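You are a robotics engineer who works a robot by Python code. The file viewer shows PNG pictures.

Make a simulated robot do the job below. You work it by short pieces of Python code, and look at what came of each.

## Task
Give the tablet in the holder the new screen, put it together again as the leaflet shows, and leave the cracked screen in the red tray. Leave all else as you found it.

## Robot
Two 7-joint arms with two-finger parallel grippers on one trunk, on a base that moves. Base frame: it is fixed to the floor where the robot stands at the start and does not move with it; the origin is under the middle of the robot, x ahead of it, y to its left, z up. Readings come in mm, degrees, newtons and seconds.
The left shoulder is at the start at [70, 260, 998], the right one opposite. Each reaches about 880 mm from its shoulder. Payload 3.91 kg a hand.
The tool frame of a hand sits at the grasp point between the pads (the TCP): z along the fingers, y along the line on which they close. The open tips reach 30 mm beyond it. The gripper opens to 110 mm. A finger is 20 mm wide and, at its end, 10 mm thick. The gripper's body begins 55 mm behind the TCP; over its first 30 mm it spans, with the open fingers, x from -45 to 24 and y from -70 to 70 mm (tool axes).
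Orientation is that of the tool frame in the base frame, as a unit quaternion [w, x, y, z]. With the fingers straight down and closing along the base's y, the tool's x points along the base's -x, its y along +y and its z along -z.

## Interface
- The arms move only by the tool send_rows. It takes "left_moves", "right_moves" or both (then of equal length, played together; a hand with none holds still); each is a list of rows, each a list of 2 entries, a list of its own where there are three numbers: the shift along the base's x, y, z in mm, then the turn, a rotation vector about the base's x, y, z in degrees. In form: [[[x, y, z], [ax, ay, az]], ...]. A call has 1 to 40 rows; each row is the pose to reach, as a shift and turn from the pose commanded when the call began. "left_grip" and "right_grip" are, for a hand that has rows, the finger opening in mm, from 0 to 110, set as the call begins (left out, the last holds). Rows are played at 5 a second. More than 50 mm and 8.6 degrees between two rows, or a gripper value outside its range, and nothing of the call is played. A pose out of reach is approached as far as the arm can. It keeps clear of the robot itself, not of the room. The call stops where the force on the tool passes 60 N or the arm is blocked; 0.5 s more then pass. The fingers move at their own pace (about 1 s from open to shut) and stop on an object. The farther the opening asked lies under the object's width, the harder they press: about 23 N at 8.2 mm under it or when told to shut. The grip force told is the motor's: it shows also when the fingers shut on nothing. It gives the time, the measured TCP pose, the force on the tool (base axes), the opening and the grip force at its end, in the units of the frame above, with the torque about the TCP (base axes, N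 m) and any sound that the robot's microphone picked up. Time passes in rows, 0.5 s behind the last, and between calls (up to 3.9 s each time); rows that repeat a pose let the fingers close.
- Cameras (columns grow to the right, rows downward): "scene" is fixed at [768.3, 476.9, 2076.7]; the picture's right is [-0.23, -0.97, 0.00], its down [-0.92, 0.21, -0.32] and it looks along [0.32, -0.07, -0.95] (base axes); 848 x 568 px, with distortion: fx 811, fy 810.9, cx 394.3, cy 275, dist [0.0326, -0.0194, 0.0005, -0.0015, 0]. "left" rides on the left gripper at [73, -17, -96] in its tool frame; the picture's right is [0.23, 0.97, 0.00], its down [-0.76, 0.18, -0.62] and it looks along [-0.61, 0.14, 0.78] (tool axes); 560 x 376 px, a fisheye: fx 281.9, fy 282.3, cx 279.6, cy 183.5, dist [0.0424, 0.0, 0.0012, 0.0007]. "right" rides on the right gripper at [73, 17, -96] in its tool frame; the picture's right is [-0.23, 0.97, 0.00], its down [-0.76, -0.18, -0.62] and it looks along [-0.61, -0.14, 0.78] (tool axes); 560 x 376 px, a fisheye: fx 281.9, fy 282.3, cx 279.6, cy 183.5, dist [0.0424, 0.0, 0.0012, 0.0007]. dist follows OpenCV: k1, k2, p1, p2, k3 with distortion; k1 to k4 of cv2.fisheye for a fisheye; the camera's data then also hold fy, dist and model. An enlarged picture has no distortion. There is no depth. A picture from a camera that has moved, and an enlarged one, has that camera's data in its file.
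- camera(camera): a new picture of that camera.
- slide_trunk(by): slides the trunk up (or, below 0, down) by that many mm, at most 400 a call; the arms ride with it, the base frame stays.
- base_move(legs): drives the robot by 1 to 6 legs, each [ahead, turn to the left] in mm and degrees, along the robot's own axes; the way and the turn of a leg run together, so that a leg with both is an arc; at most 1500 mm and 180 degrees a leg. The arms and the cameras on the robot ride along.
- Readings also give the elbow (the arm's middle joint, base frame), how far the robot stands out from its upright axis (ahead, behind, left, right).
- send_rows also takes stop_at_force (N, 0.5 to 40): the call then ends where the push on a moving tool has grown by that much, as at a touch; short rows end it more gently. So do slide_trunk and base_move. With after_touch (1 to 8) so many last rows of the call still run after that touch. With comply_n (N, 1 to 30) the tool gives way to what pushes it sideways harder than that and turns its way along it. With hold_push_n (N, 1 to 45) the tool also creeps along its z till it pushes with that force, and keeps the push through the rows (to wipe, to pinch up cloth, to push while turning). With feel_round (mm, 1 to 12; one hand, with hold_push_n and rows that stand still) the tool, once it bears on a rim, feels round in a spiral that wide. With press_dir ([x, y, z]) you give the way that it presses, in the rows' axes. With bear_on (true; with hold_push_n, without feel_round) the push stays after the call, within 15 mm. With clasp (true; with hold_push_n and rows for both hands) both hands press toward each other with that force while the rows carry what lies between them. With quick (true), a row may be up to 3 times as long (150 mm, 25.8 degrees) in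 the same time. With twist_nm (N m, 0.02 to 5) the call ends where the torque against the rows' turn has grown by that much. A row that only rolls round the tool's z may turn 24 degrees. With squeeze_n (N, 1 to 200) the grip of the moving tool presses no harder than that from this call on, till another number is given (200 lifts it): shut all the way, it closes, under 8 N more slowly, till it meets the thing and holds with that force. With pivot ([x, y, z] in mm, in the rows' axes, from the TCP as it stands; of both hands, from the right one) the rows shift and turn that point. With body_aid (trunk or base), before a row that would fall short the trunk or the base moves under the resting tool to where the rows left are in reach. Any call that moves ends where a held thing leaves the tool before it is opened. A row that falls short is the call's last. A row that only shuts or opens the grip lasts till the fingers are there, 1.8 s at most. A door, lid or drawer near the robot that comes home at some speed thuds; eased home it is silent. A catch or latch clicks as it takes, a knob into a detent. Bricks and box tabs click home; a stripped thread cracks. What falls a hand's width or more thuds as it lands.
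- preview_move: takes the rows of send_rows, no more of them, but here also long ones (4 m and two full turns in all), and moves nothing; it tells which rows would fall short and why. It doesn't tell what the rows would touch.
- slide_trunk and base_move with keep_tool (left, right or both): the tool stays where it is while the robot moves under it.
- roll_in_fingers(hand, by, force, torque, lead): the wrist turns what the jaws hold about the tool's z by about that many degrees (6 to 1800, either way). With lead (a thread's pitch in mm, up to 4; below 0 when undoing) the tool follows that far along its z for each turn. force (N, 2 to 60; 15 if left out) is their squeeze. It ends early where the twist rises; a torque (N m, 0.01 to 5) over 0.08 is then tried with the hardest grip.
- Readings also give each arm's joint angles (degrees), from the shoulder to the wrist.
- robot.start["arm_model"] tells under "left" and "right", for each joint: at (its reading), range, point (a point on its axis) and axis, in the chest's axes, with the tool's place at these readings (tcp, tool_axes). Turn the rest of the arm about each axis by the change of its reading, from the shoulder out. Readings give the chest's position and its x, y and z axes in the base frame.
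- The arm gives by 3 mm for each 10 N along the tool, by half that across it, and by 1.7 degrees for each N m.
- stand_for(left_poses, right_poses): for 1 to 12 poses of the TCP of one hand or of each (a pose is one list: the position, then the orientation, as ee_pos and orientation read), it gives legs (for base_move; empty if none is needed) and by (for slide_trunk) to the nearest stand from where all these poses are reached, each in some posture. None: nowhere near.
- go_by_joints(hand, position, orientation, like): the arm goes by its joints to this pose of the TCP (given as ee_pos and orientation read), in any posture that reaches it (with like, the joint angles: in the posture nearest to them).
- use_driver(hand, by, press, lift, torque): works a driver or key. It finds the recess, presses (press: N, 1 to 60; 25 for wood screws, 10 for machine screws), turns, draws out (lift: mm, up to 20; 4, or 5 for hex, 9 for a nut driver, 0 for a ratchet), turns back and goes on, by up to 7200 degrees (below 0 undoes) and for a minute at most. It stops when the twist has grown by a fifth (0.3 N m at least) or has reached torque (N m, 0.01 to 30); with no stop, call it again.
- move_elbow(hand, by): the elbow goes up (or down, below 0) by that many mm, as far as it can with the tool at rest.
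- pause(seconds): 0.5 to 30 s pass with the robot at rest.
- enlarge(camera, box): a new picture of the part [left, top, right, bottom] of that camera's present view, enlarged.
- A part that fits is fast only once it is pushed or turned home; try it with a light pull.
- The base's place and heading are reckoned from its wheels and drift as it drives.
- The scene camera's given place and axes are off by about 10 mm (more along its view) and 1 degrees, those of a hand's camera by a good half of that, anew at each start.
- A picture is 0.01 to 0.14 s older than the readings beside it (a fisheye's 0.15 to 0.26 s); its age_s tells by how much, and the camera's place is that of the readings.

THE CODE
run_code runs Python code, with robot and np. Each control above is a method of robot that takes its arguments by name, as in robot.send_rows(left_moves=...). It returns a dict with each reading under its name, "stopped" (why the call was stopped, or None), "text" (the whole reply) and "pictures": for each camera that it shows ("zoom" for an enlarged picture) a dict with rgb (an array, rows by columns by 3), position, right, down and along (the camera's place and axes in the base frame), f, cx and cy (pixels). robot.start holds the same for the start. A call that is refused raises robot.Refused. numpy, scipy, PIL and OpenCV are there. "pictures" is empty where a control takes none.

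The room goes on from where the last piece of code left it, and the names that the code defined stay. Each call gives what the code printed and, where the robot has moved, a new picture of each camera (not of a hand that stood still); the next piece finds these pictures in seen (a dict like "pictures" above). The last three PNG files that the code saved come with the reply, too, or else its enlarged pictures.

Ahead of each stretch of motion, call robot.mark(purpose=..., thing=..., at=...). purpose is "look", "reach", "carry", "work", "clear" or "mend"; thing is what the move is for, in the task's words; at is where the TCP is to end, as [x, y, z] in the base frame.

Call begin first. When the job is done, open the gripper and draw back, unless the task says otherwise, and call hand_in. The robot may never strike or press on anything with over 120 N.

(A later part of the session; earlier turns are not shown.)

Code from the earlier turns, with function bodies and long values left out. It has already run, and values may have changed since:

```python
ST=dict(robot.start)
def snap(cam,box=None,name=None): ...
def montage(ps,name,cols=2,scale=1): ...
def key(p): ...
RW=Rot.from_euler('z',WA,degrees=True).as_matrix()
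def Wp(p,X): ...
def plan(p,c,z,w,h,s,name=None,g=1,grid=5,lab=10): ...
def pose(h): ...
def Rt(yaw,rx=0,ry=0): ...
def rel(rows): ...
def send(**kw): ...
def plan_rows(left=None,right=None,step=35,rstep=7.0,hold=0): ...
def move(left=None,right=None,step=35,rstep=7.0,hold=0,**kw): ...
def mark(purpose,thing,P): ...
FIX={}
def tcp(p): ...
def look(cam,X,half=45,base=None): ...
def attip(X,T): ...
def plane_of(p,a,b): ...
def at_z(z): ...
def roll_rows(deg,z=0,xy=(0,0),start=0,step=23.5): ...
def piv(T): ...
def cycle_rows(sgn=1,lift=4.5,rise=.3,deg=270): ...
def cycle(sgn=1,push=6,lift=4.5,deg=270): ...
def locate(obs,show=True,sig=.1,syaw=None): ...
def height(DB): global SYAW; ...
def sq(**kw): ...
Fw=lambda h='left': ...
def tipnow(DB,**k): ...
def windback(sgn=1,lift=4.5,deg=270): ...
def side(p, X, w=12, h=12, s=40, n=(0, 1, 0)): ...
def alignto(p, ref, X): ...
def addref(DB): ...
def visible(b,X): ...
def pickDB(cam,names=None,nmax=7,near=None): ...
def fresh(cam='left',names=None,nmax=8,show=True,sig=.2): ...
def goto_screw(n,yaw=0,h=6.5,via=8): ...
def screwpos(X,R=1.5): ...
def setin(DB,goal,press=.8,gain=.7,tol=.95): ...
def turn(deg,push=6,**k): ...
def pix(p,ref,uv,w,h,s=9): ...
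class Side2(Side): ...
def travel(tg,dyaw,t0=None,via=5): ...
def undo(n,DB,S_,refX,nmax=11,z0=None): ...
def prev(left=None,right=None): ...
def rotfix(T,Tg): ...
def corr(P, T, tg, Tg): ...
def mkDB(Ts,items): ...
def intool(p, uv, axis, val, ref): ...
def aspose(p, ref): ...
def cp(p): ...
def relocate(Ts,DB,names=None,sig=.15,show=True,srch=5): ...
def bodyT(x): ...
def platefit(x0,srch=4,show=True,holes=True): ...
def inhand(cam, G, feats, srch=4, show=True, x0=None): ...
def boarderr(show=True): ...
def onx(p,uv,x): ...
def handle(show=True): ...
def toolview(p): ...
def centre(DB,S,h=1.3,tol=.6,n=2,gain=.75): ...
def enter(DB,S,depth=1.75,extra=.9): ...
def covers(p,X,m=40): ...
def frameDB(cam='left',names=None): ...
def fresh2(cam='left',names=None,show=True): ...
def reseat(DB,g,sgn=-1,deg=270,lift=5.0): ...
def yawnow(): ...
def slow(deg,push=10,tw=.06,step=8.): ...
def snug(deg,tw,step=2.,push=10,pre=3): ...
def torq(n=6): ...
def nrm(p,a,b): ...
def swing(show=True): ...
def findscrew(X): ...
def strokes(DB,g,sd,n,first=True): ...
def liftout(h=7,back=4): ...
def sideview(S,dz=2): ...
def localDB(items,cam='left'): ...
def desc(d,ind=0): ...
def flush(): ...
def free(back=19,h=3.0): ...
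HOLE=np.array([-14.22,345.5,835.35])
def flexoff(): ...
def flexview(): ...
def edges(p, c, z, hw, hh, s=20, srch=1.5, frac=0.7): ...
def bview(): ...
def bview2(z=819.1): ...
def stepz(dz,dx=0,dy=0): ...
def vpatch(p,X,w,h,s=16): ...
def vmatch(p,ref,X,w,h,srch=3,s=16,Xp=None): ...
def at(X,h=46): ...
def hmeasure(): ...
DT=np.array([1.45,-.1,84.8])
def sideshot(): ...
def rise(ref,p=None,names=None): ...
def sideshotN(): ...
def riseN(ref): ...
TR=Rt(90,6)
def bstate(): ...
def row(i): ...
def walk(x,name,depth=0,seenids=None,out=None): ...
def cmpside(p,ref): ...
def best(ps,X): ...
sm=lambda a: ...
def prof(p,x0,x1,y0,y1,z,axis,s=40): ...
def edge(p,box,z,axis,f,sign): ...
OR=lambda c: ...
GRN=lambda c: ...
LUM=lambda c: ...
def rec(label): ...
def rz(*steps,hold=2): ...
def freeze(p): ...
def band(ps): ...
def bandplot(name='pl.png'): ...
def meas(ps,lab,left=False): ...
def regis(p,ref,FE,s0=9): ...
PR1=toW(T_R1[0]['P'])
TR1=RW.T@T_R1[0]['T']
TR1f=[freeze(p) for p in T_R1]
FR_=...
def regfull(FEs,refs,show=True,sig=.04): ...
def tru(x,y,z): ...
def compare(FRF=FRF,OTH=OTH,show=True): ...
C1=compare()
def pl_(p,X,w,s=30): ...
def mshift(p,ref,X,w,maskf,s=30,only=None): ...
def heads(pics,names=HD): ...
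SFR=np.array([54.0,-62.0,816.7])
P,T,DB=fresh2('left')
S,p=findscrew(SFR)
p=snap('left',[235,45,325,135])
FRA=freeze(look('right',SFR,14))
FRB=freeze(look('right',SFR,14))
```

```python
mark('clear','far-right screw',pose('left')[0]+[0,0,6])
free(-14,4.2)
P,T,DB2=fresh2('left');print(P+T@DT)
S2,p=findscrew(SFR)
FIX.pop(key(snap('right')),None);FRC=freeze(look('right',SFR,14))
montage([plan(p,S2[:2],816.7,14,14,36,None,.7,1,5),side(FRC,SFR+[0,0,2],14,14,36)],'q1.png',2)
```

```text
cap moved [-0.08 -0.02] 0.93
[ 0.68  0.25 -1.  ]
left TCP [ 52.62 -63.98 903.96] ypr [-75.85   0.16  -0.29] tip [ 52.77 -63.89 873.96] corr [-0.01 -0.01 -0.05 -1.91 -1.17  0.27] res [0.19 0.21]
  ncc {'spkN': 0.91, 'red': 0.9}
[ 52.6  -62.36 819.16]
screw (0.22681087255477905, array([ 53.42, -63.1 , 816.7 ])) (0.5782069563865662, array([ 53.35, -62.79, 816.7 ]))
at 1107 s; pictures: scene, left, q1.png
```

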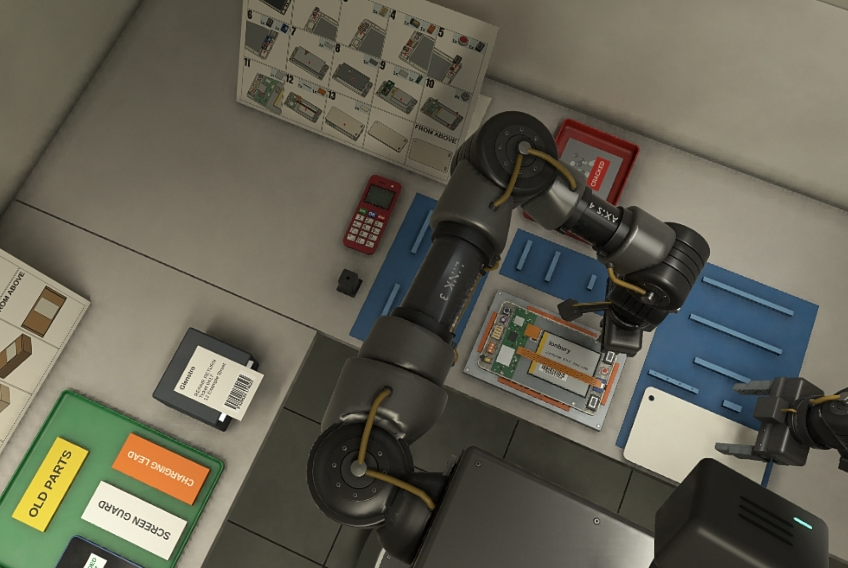

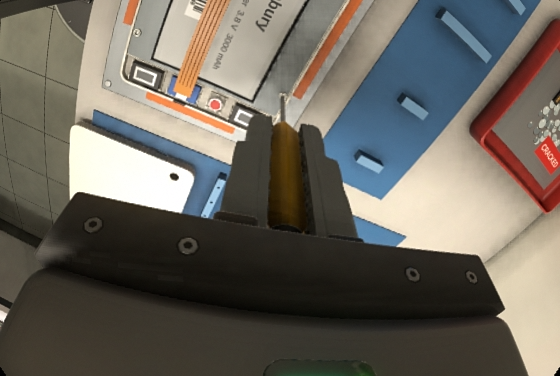

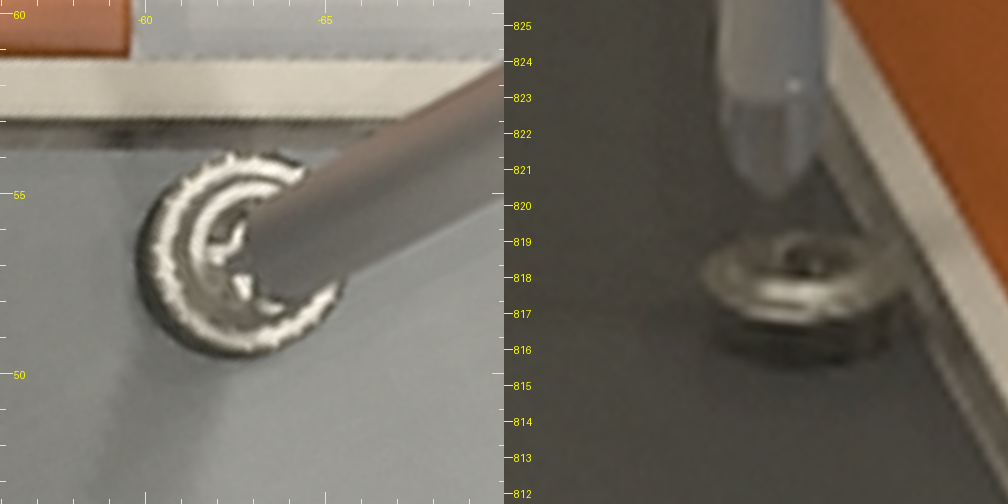

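```python
SNR=np.array([-56.0,-62.4,816.7]);t0=P+T@DT
mark('mend','near-right screw',SNR+[0,0,88])
r=travel(SNR+[0,0,3.2],178-yawnow(),t0=t0,via=6)
P,T,DB=fresh2('left');print(P+T@DT,yawnow())
S,p=findscrew(SNR)
FIX.pop(key(snap('right')),None)
montage([plan(p,S[:2],816.7,14,14,36,None,.7,1,5),side(look('right',SNR,10),SNR+[0,0,2],14,14,36)],'q1.png',2)
```

```text
left TCP [-55.79 -61.92 905.52] ypr [178.1   -0.08   0.01] tip [-55.8  -61.96 875.52] corr [-0.01  0.01 -0.02 -1.55 -0.76  0.19] res [0.13 0.12 0.04]
  ncc {'dots': 0.73, 'yellow': 0.82, 'spkN': 0.9}
[-54.35 -61.99 820.72] 177.9713762763501
screw (0.3737705945968628, array([-56.22, -62.33, 816.7 ])) (0.689677357673645, array([-55.83, -62.23, 816.7 ]))
at 1110 s; pictures: scene, left, q1.png
```

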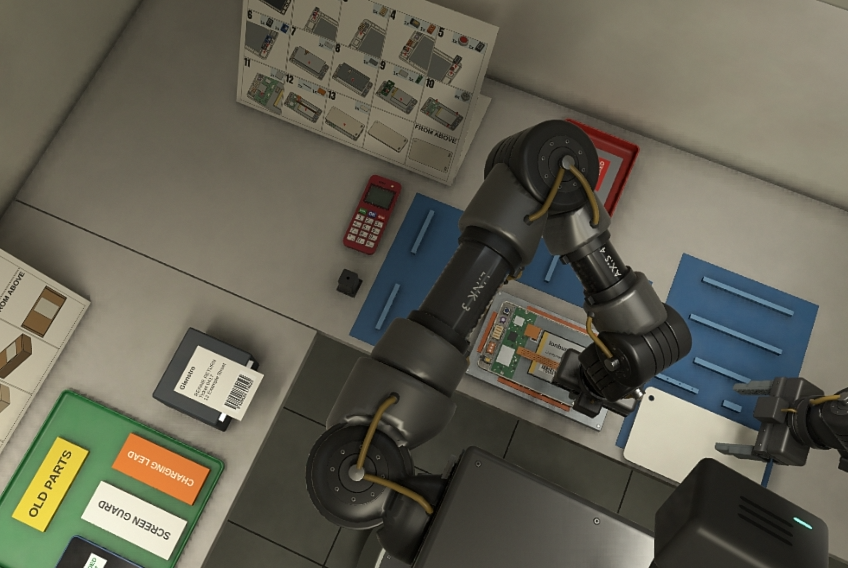

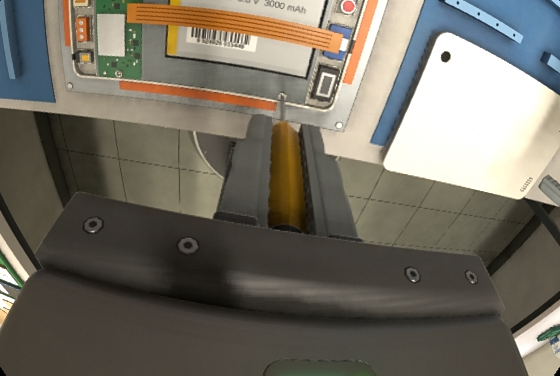

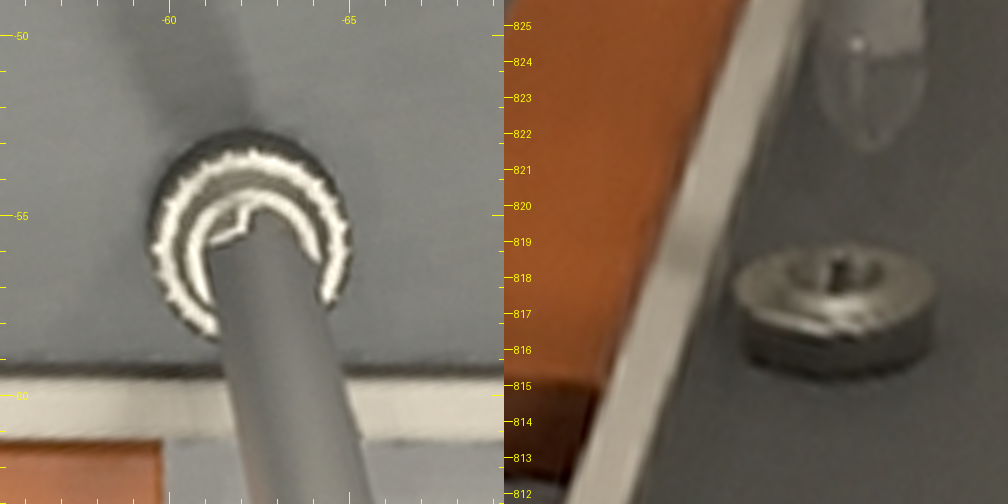

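```python
S=np.array([-55.9,-62.25,816.7])
t=centre(DB,S,h=1.4,tol=.7,n=2,gain=.65)
if np.hypot(*(t-S)[:2])<.8:
    t=enter(DB,S,depth=1.0);swing()
p=snap('left',[235,45,325,135]);FIX.pop(key(snap('right')),None);NRA=freeze(look('right',SNR,14))
montage([plan(p,S[:2],816.7,14,14,36,None,.7,1,5),side(NRA,SNR+[0,0,2],14,14,36)],'q1.png',2)
```

```text
tip-screw [1.55 0.2  4.05]
  tip-screw [ 1.36 -0.6   1.11]
  tip-screw [-0.31 -0.24  1.52]
  in: tip-screw [-0.18  0.03 -0.74] F [0.67 1.11 3.3 ]
  cap moved [-0.05 -0.01] 0.93
at 1113 s; pictures: scene, left, q1.png
```

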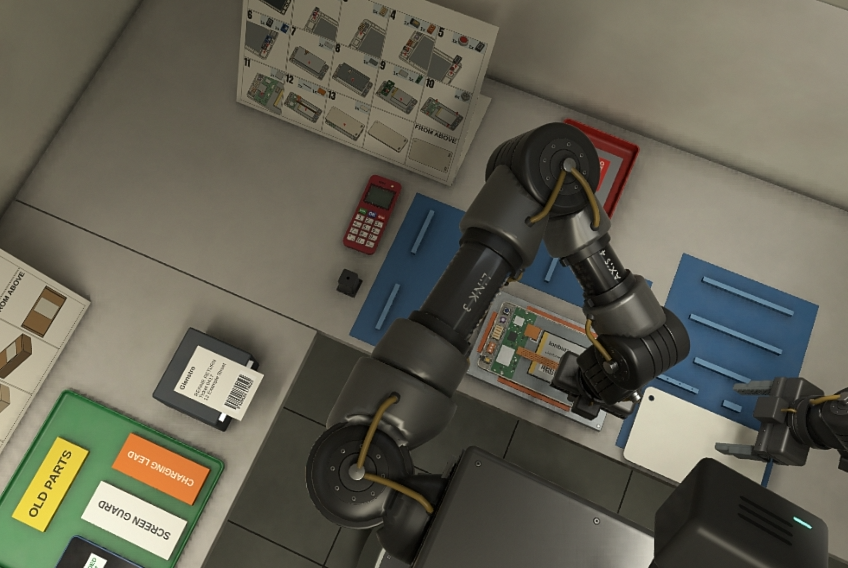

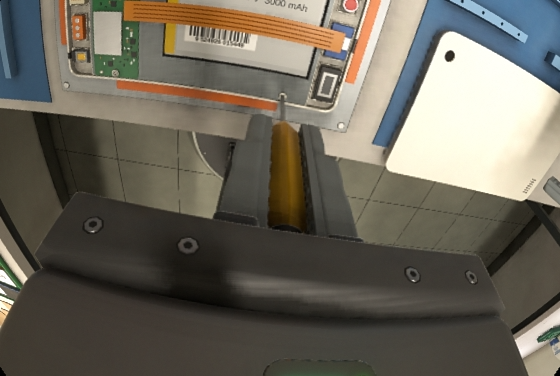

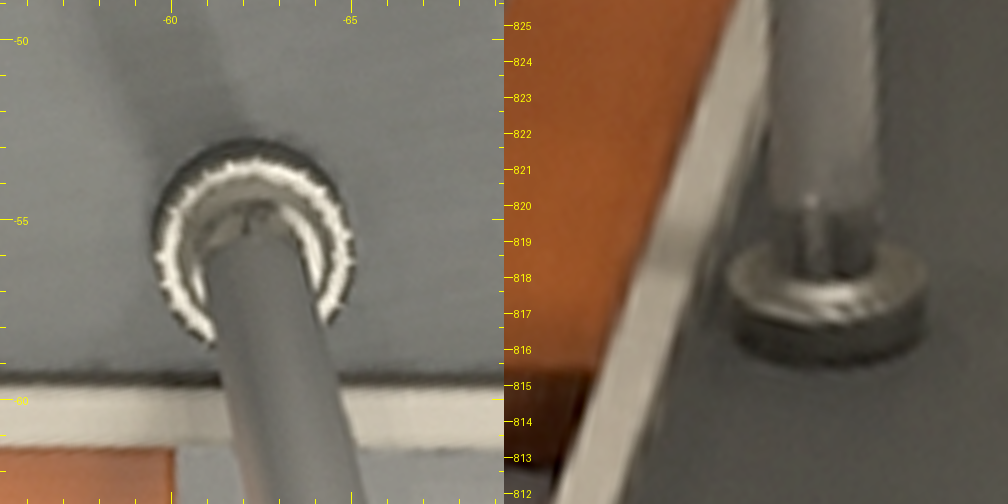

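```python
mark('mend','near-right screw',pose('left')[0])
r=snug(121,.35,step=11,push=7,pre=2);print(yawnow());swing()
FIX.pop(key(snap('right')),None);NRB=freeze(look('right',SNR,14))
mark('clear','near-right screw',pose('left')[0]+[0,0,6])
free(-14,4.8)
p=snap('left',[235,45,325,135]);FIX.pop(key(snap('right')),None);NRC=freeze(look('right',SNR,14))
montage([plan(p,S[:2],816.7,14,14,36,None,.7,1,5),side(NRB,SNR+[0,0,2],14,14,36),side(NRC,SNR+[0,0,2],14,14,36)],'q1.png',3)
```

```text
| snug turned -120.7 F [ 0.12 -0.16  7.5 ] M [0.04, -0.03, 0.01] w 13.3 t 1116.3
298.7826232522324
  cap moved [-0.11 -0.06] 0.93
  cap moved [-0.12 -0.04] 0.92
[-0.09 -1.06 -2.3 ]
at 1118 s; pictures: scene, left, q1.png
```

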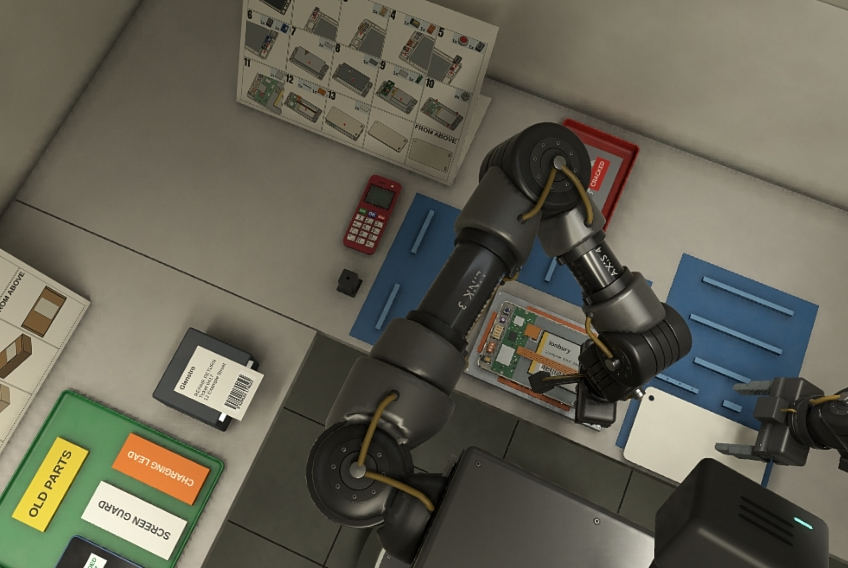

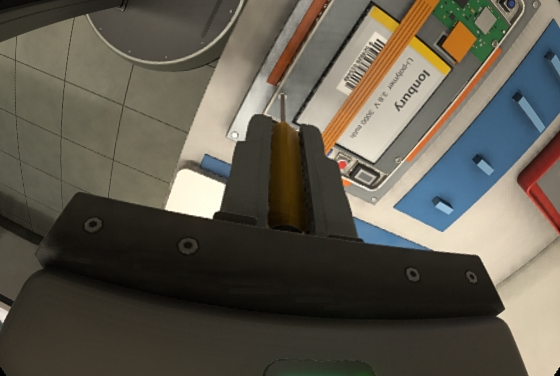

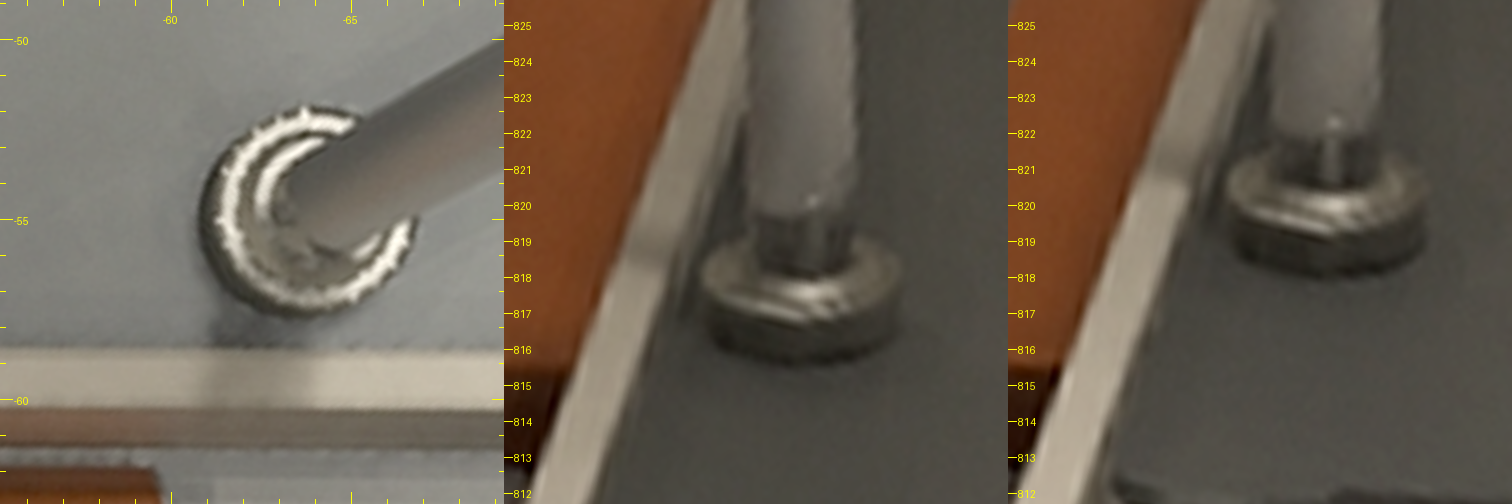

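```python
mark('mend','tablet',pose('left')[0]+[0,0,-3])
sq(left_moves=rel([[[0,0,-1],[0,0,0]],[[0,-.1,-2.2],[0,0,-1]],[[0,-.2,-3.2],[0,0,-4]],[[0,-.2,-3.5],[0,0,-7]],[[0,-.2,-3.5],[0,0,-8]],[[0,-.2,-3.5],[0,0,-8]]]),pivot=piv(pose('left')[1]))
print(Fw(),np.array(ST['left_ft_torque'])@RW,yawnow());swing()
FIX.pop(key(snap('right')),None);NRD=freeze(look('right',SNR,14))
montage([side(NRB,SNR+[0,0,2],14,14,36),side(NRD,SNR+[0,0,2],14,14,36)],'q1.png',2)
```

```text
[-0.74  0.33  0.  ] [-0.01  0.05  0.  ] 276.813868036746
  cap moved [-0.12 -0.03] 0.93
at 1120 s; pictures: scene, left, q1.png
```

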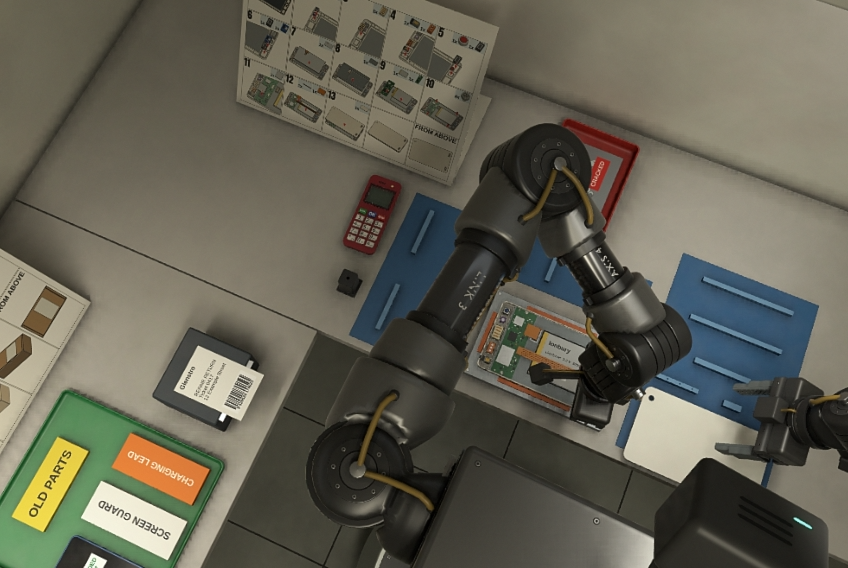

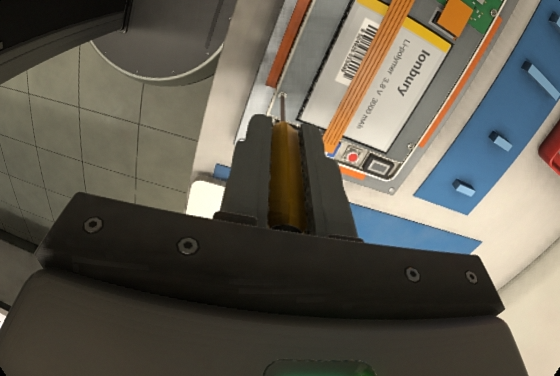

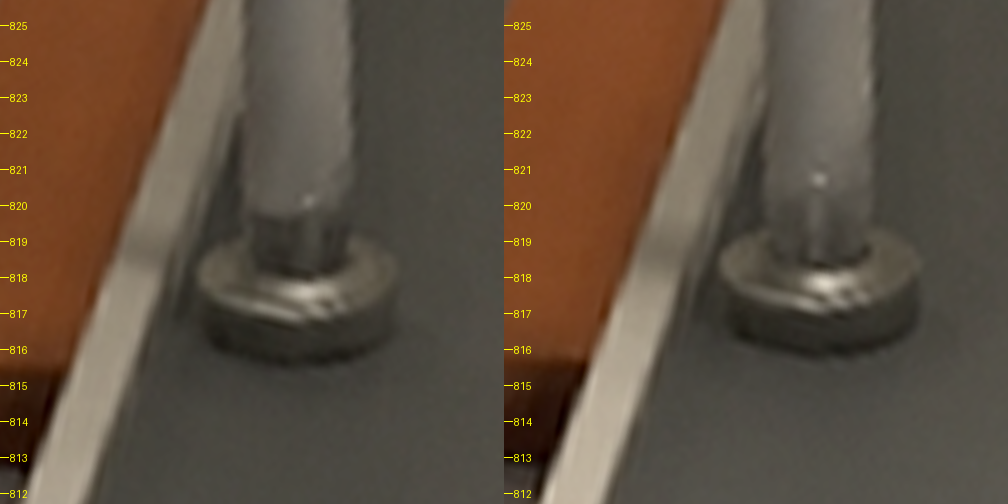

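```python
mark('clear','near-right screw',pose('left')[0]+[0,0,5])
sq(left_moves=rel([[[0,0,1]],[[0,0,2.6]],[[0,0,4.4]],[[0,0,5]]]))
print(Fw());swing()
FIX.pop(key(snap('right')),None);NRD=freeze(look('right',SNR,14))
P,T,DB=fresh2('left');p=snap('left',[235,45,325,135])
montage([plan(p,S[:2],816.7,14,14,36,None,.7,1,5),side(NRD,SNR+[0,0,2],14,14,36)],'q1.png',2)
```

```text
[ 0.11 -1.16 -0.4 ]
  cap moved [-0.12 -0.04] 0.93
left TCP [-54.29 -63.94 904.  ] ypr [-83.16  -0.21  -0.02] tip [-54.27 -64.05 874.  ] corr [-0.    0.02  0.01  1.44 -1.45 -2.16] res [0.45 0.46]
  ncc {'spkF': 0.95, 'red': 0.83}
at 1121 s; pictures: scene, left, q1.png
```

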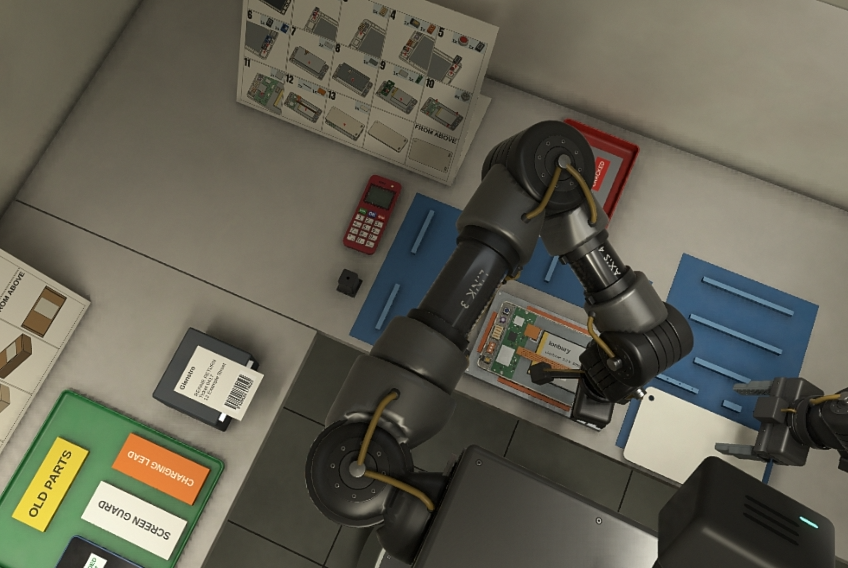

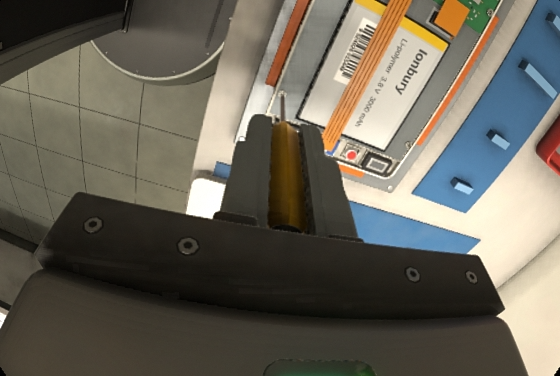

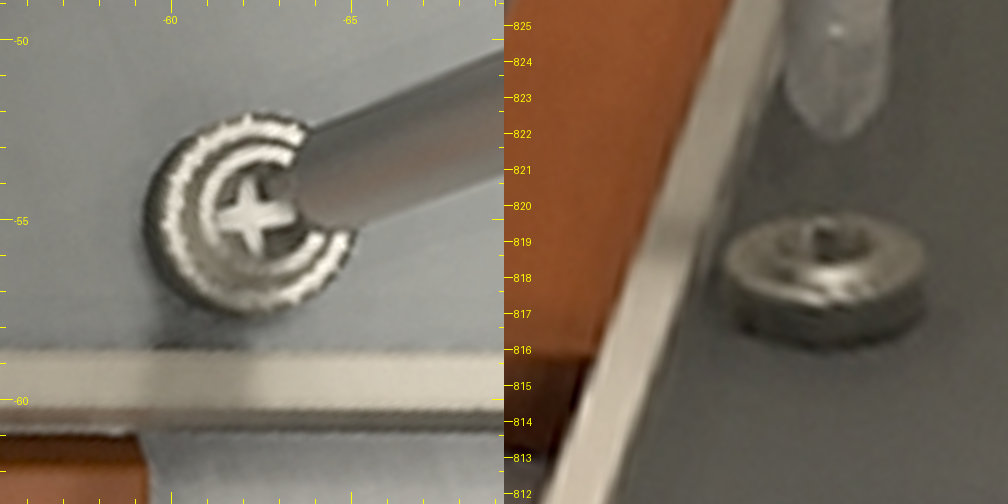

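```python
P,T=pose('left');Tg=Rt(180);Pg=HOLE+[0,-2,12]-Tg@DT
Lw=[(P+[1,14,22],Rt(272)),(Pg+[0,-40,10],Rt(192)),(Pg,Tg)]
PR,TRn=pose('right')
Rw=[(PR+[0,25,0],None,6),(PR1+[0,-25,6],None),(PR1+[0,1.5,-1.5],TR1,15)]
kw=plan_rows(Lw,Rw,hold=1);print(len(kw['left_moves']),robot.preview_move(**kw)['text'][:300])
dl=[np.linalg.norm((P+np.array(a[0])@RW)-(PR+np.array(b[0])@RW)) for a,b in zip(kw['left_moves'],kw['right_moves'])];print(np.round(dl))
mark('reach','bridge cable',PR1)
r=send(**kw,right_grip=88)
bR1=regfull(FR_,TR1f,False)
C2=compare();heads(C2)
```

```text
16 every row is in reach
[237. 259. 284. 308. 333. 351. 354. 357. 360. 363. 366. 369. 383. 394. 399. 399.]
t 1124.3 stopped: None ["left joints allow a turn about the tool's z of: [130.0, -210.0]", "right joints allow a turn about the tool's z of: [90.0, -280.0]"]
left P [-15.7  342.09 933.1 ] ypr [-179.6     0.25   -0.4 ] F [ 0.78 -0.55 -0.2 ] M [ 0.01 -0.   -0.04] w 13.3 gf 22.9 q [103, 72, -122, 125, -72, -8, -38]
right P [ -2.08 -50.65 865.2 ] ypr [89.95 22.03 -0.15] F [ 0.15  0.98 -0.1 ] M [ 0.01 -0.01  0.04] w 88.3 gf 0.1 q [76, 6, -104, 105, -56, -19, 90]
[-0.   -0.11  0.75  1.99 -0.13 -1.76] [ -19.4 -143.2  917.5]
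lens    d   0.23  -0.44 ncc 0.95 slope  0.64  2.36  as dz -0.150
sim     d  -0.05   0.25 ncc 0.97 slope  0.19  2.30  as dz 0.106
dot     d   0.41   0.16 ncc 0.59 slope  0.01  2.31  as dz 0.070
pad     d  -0.03  -0.12 ncc 0.58 slope -0.24  2.29  as dz -0.052
pinF    d  -0.00  -0.03 ncc 0.96 slope  0.73  2.14  as dz -0.014
pinN    d  -0.04   0.12 ncc 0.95 slope -0.35  2.12  as dz 0.056
spkF    d  -0.02   0.03 ncc 0.99 slope  0.59  0.54  as dz 0.006
spkN    d   0.08  -0.24 ncc 0.92 slope -0.21  0.55  as dz -0.421
red     d  -0.15  -0.29 ncc 0.97 slope  0.34  0.53  as dz -0.518
usb     d  -0.00   0.01 ncc 0.99 slope  0.09  0.49  as dz 0.025
cornFL  d  -0.05  -0.07 ncc 0.96 slope  0.75  2.36  as dz -0.032
cornNL  d  -0.28  -0.27 ncc 0.75 slope -0.36  2.35  as dz -0.094
cornFR  d   0.06  -0.00 ncc 0.97 slope  0.75  0.47  as dz 0.059
ribN    d  -0.00   0.03 ncc 0.91 slope -0.35  0.60  as dz 0.038
ribF    d   0.02   0.04 ncc 0.95 slope  0.73  0.60  as dz 0.039
FL      d  -0.21  -0.15 ncc 0.59 slope  0.74  2.01  as dz -0.102
NL      d  -0.10  -0.24 ncc 0.64 slope -0.35  2.00  as dz -0.107
FR      d   0.02  -0.01 ncc 0.97 slope  0.73  0.80  as dz 0.007
NR      d  -0.08  -0.04 ncc 0.96 slope -0.35  0.80  as dz -0.011
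bF      d  -0.23   0.17 ncc 0.96 slope  0.63  1.90  as dz 0.044
bF2     d  -0.26   0.20 ncc 0.98 slope  0.64  2.05  as dz 0.053
bM      d  -0.22   0.23 ncc 0.96 slope  0.27  1.89  as dz 0.101
bN      d  -0.29   0.24 ncc 0.94 slope -0.24  1.89  as dz 0.146
bN2     d  -0.32   0.36 ncc 0.94 slope -0.27  2.04  as dz 0.192
bN3     d  -0.32   0.35 ncc 0.93 slope -0.08  1.86  as dz 0.196
rimFR   d  -0.32  -0.17 ncc 0.94 slope  0.57  0.67  as dz -0.381
rimNR   d  -0.41  -0.08 ncc 0.97 slope -0.19  0.67  as dz 0.049
rimFL   d  -0.33  -0.20 ncc 0.95 slope  0.57  1.63  as dz -0.175
rimNL   d  -0.39   0.06 ncc 0.91 slope -0.19  1.63  as dz 0.066
win     d  -0.25  -0.28 ncc 0.92 slope  0.33  1.76  as dz -0.181
sock    d  -0.33  -0.33 ncc 0.90 slope  0.36  1.68  as dz -0.228
plateF  d   0.03   0.02 ncc 0.94 slope  0.75  0.63  as dz 0.038
flexL   d  -0.16   0.44 ncc 0.96 slope  0.09  1.91  as dz 0.226
flexR   d   0.11   0.04 ncc 0.99 slope  0.09  0.61  as dz 0.091
FL head [ 0.02 -0.17] wall [-0.01] slope [0.74 2.01] dz by wall 0.038 dz by y -0.083
NL head [-0.05 -0.18] wall [0.03] slope [-0.35  2.  ] dz by wall 0.216 dz by y -0.089
FR head [ 0.02 -0.01] wall [0.09] slope [0.73 0.8 ] dz by wall -0.097 dz by y -0.006
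NR head [-0.06 -0.04] wall [-0.1] slope [-0.35  0.8 ] dz by wall -0.119 dz by y -0.051
at 1124 s; pictures: scene, right, left, 5336_zoom.png, 5337_zoom.png, 5338_zoom.png
```

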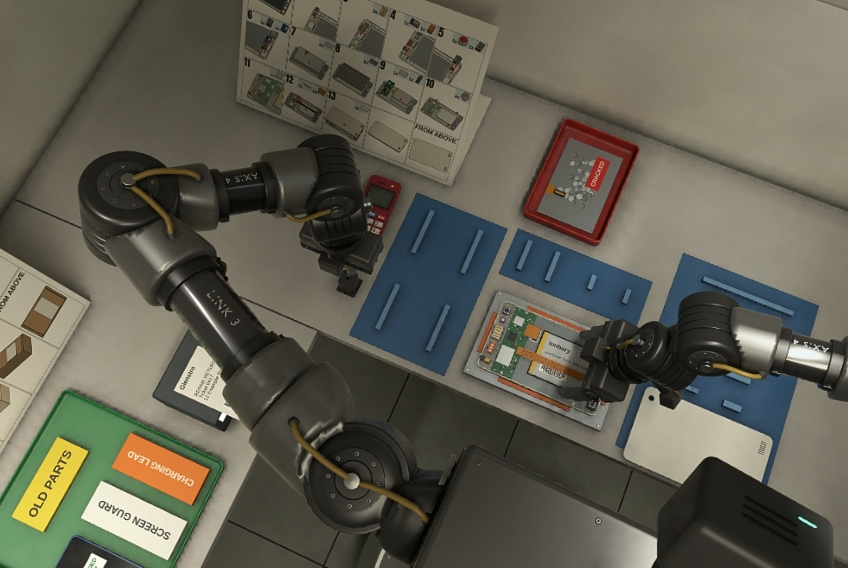

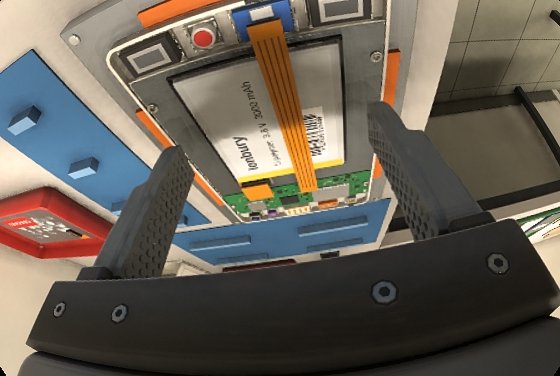

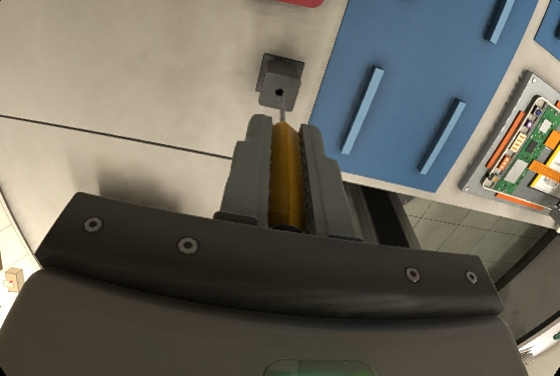

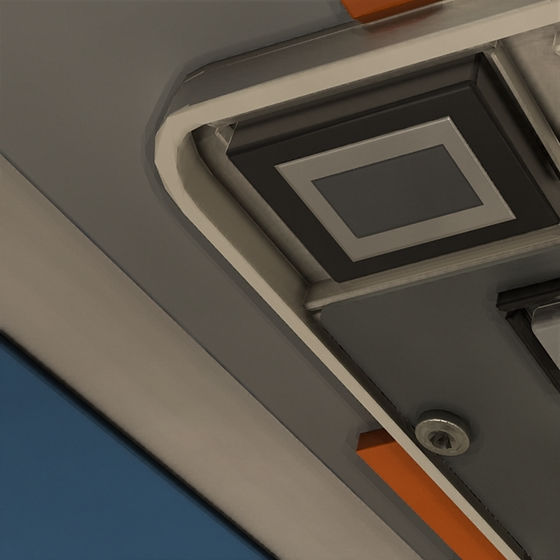

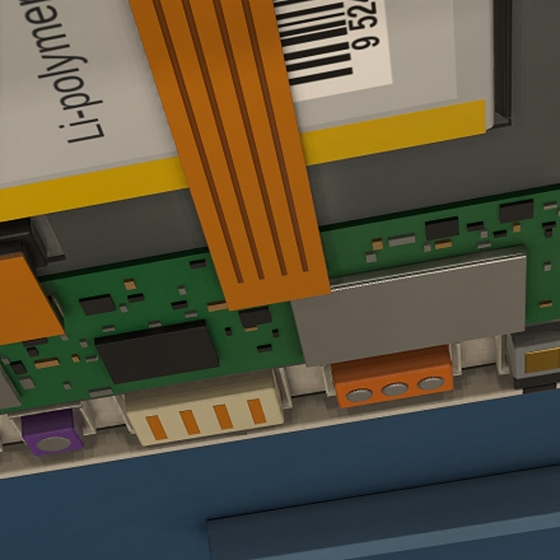

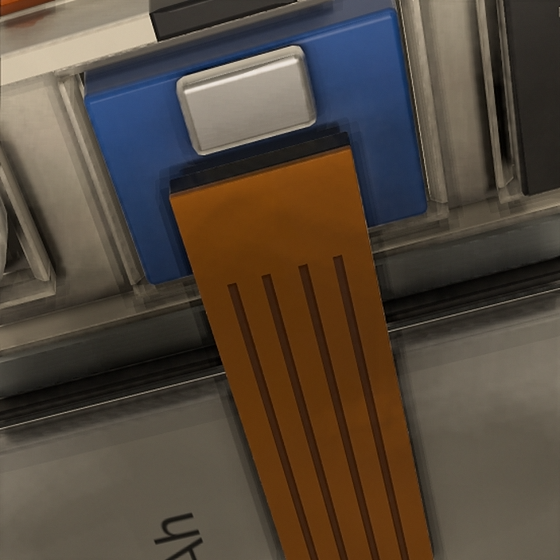

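```python
Pf,Tf=tcp(snap('right'));Pr_,Tr_=pose('right');off=Pf-Pr_;print(off)
X=np.array([26.3,46,825.8])
mark('reach','bridge cable',attip(X,TR)[0])
r=move(right=[attip([20,20,838],Rt(90,9)),attip(X+[1,2,0],TR)+(10,)],hold=1,right_grip=0)
p=rec('hover2')
```

```text
[ 0.83  0.04 -1.79]
t 1126.3 stopped: None ["right joints allow a turn about the tool's z of: [90.0, -270.0]"]
right P [ 28.28  44.66 856.5 ] ypr [90.09  5.84 -0.12] F [ 1.04  0.27 -0.2 ] M [-0.02 -0.02  0.  ] w 0.3 gf 18.7 q [80, -21, -108, 70, -68, -4, 90]
hover2 F [ 1.   0.3 -0.2] tip [ 28.96  44.86 827.13] {'near': 25.54, 'xlo': 16.37, 'xhi': 36.7, 'xfar': 16.52, 'far': 47.99, 'sock': 24.19} res {'chip': [0.02, 0.0], 'bat': [-0.04, 0.06], 'win': [0.02, -0.06]}
at 1126 s; pictures: scene, right, 5344_zoom.png
```

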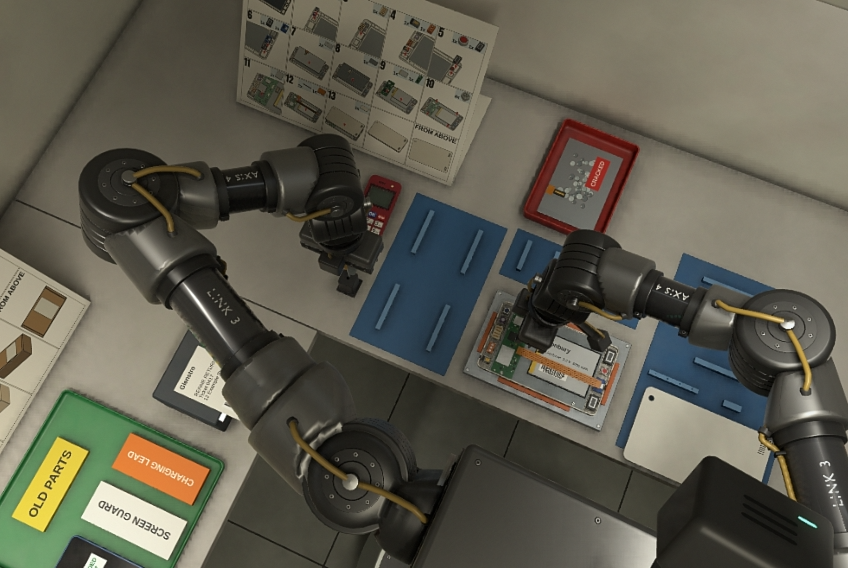

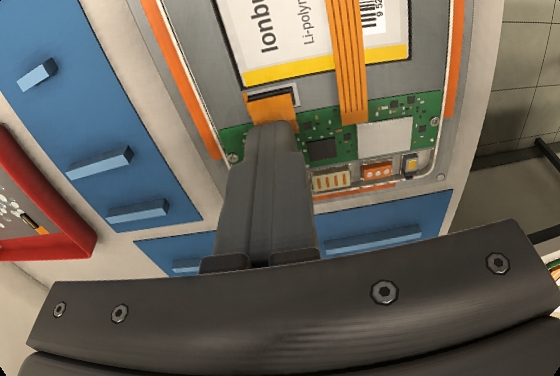

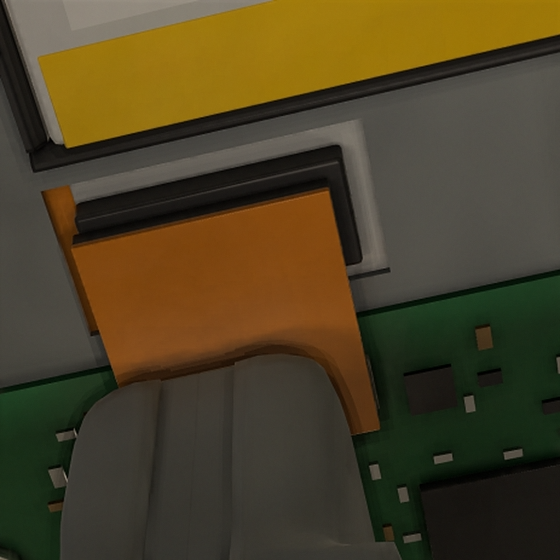

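```python
mark('work','bridge cable',attip([27,47,822],TR)[0])
h=rz((-.8,.8,-1.3),(-1.4,1.5,-2.7),(-1.5,1.6,-3.7),(-1.7,1.7,-4.5),(-1.9,1.8,-5.2),(-2.0,1.9,-5.7),hold=2);p=rec('press2')
```

```text
['heard: snap'] None
press2 F [ 0.3 -0.6  6. ] tip [ 26.06  46.44 822.92] {'near': 25.99, 'xlo': 15.69, 'xhi': 36.02, 'xfar': 15.7, 'far': 46.63, 'sock': 24.17} res {'chip': [0.01, 0.0], 'bat': [0.0, 0.06], 'win': [-0.0, -0.06]}
at 1128 s; pictures: scene, right, 5349_zoom.png
```

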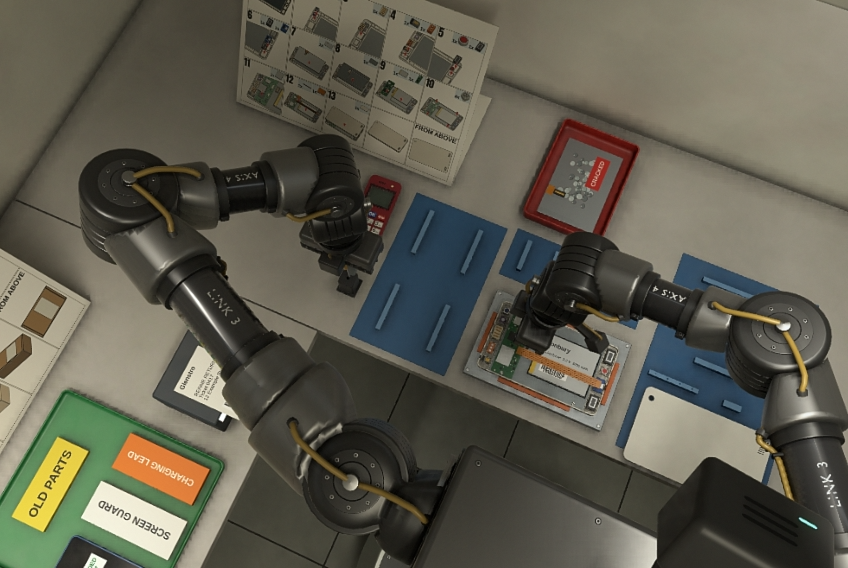

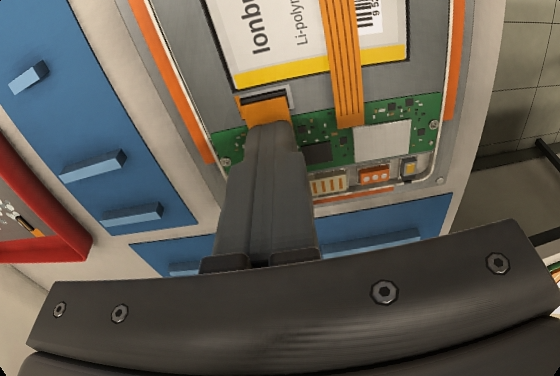

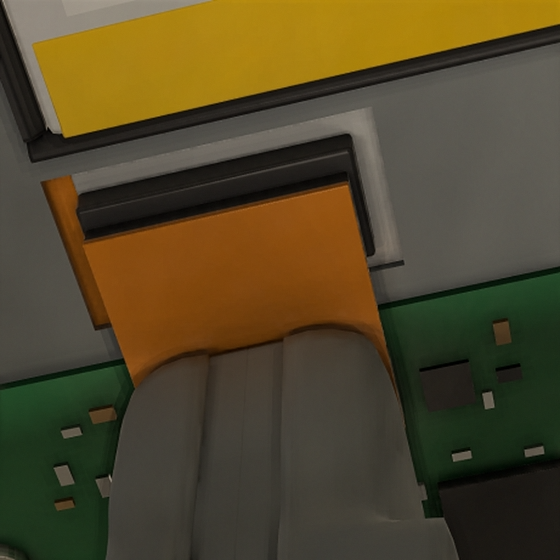

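```python
mark('clear','bridge cable',attip([27,46,830],TR)[0])
h=rz(*[(0,0,z) for z in(.4,.8,1.2,1.6,2.0,2.5,3.2,4.2)],(.6,-.5,5.5),(1.5,-1.5,6.5),hold=2);p=rec('free2')
```

```text
['heard: pop'] None
free2 F [1.  0.2 0.5] tip [ 26.95  45.42 828.01] {'near': 26.24, 'xlo': 15.67, 'xhi': 36.04, 'xfar': 15.78, 'far': 48.69, 'sock': 24.17} res {'chip': [0.01, 0.01], 'bat': [-0.02, 0.05], 'win': [-0.01, -0.09]}
at 1131 s; pictures: scene, right, 5354_zoom.png
```

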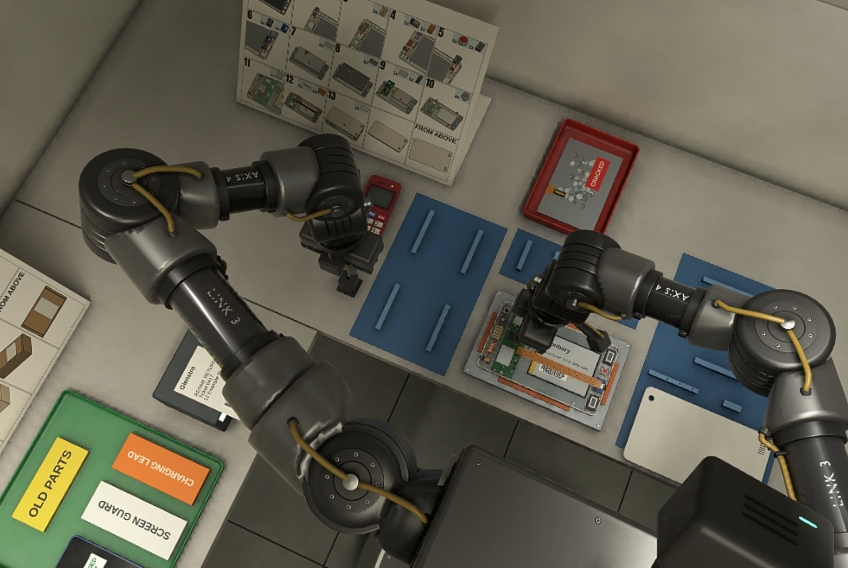

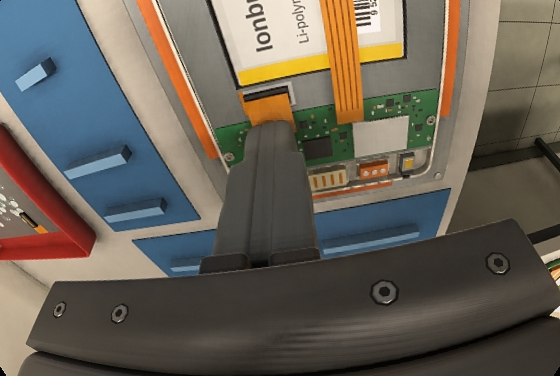

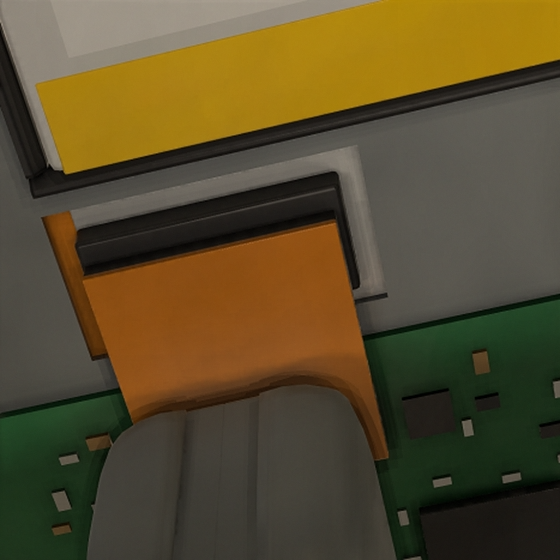

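```python
X=np.array([-10,-89,819.])
montage([plan(p,(-10,-88),819,20,24,30,None,.55,1,5) for p in(best(TR1f,X),C1['flexR'],C2['flexR'])],'q1.png',3)
for lab,p in(('orig',best(TR1f,X)),('C1',C1['flexR']),('C2',C2['flexR'])):
    print(lab,cp(p)['position'].round(1),'end %.2f'%edge(p,(-15,-5,-92,-86),819.7,'y',OR,1),'xl %.2f xh %.2f'%(edge(p,(-19,-14,-86,-83),819.7,'x',OR,1),edge(p,(-6,-1,-86,-83),819.7,'x',OR,-1)))
for lab,ps in(('orig',TR1f),('C2',list(C2.values()))):
    o=[]
    for y in(-84,-60,-30,0,30,46):
        p=best(ps,[-10,y,819.7])
        if np.abs(Wp(p,np.array([-10,y,819.7]))[0]-280).max()<200:o.append((y,round(edge(p,(-19,-14,y-2,y+2),819.7,'x',OR,1),2),round(edge(p,(-6,-1,y-2,y+2),819.7,'x',OR,-1),2)))
    print(lab,o)
```

```text
orig [ -19.2 -143.4  918.9] end -90.78 xl -16.88 xh -3.88
C1 [ -18.5 -145.4  920.6] end -90.92 xl -16.78 xh -3.75
C2 [ -19.4 -143.2  917.5] end -90.75 xl -16.79 xh -3.75
orig [(-84, -16.88, -3.88), (-60, -16.91, -3.91), (0, -16.87, -3.89), (30, -16.86, -3.87), (46, -16.87, -3.85)]
C2 [(-84, -16.79, -3.75), (0, -16.9, -3.91), (30, -17.02, -4.0), (46, -17.07, -4.03)]
at 1131 s; pictures: q1.png
```

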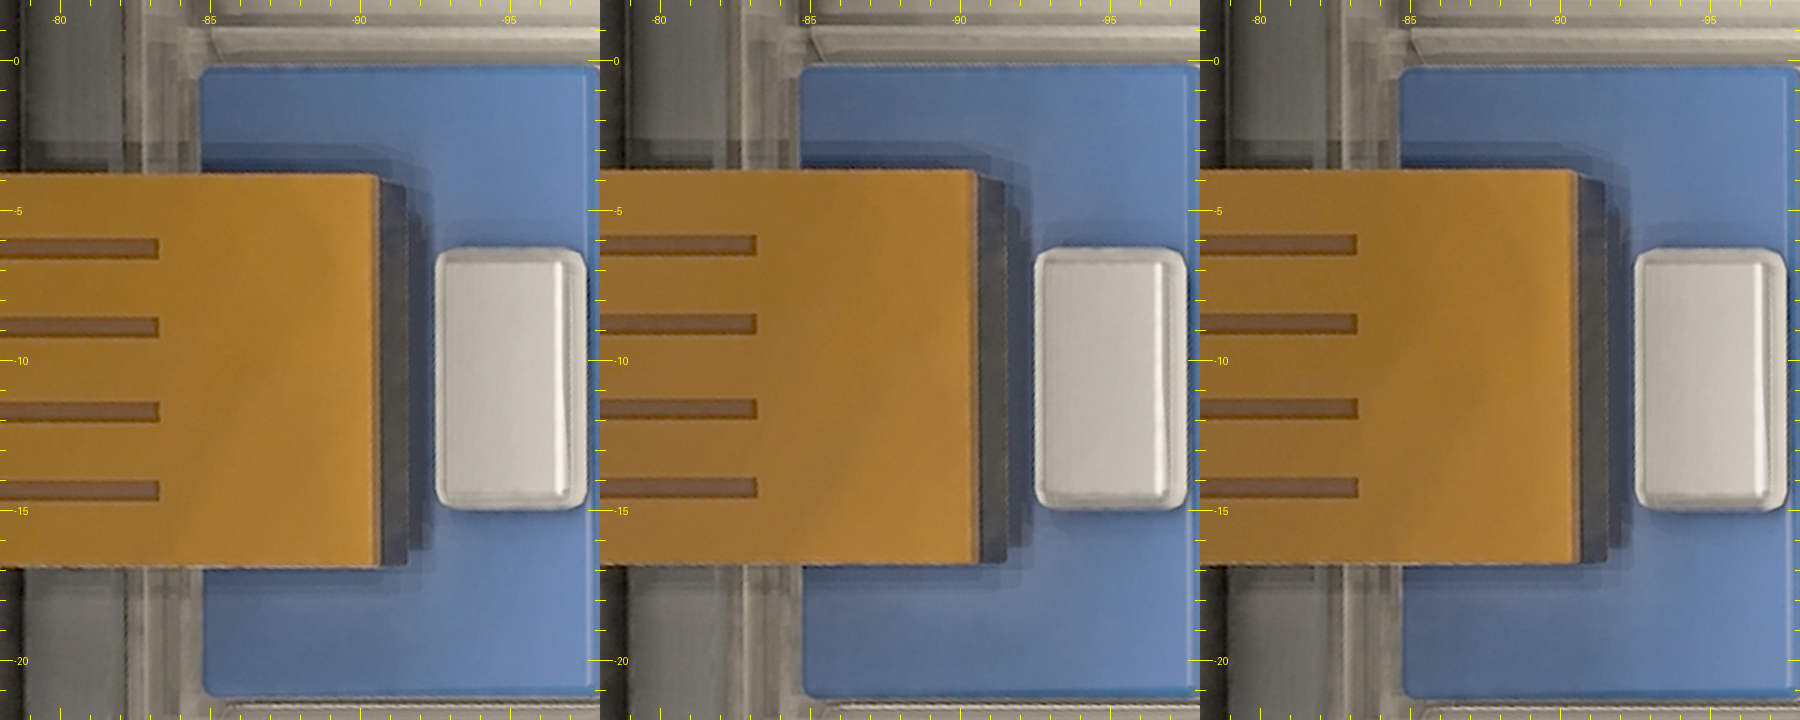

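```python
mark('work','bridge cable',attip([26.5,45.5,822],TR)[0])
h=rz((-.3,0,-2),(-.5,0,-4),(-.5,0,-5.2),(-.5,0,-6.4),(-.5,0,-7.8),(-.5,0,-9.3),hold=2);p=rec('press3')
```

```text
['heard: snap'] None
press3 F [-0.3 -0.7 13.2] tip [ 26.1   45.61 822.73] {'near': 25.97, 'xlo': 15.66, 'xhi': 35.98, 'xfar': 15.7, 'far': 48.45, 'sock': 24.18} res {'chip': [0.01, -0.0], 'bat': [-0.03, 0.06], 'win': [-0.15, -0.02]}
at 1132 s; pictures: scene, right, 5359_zoom.png
```

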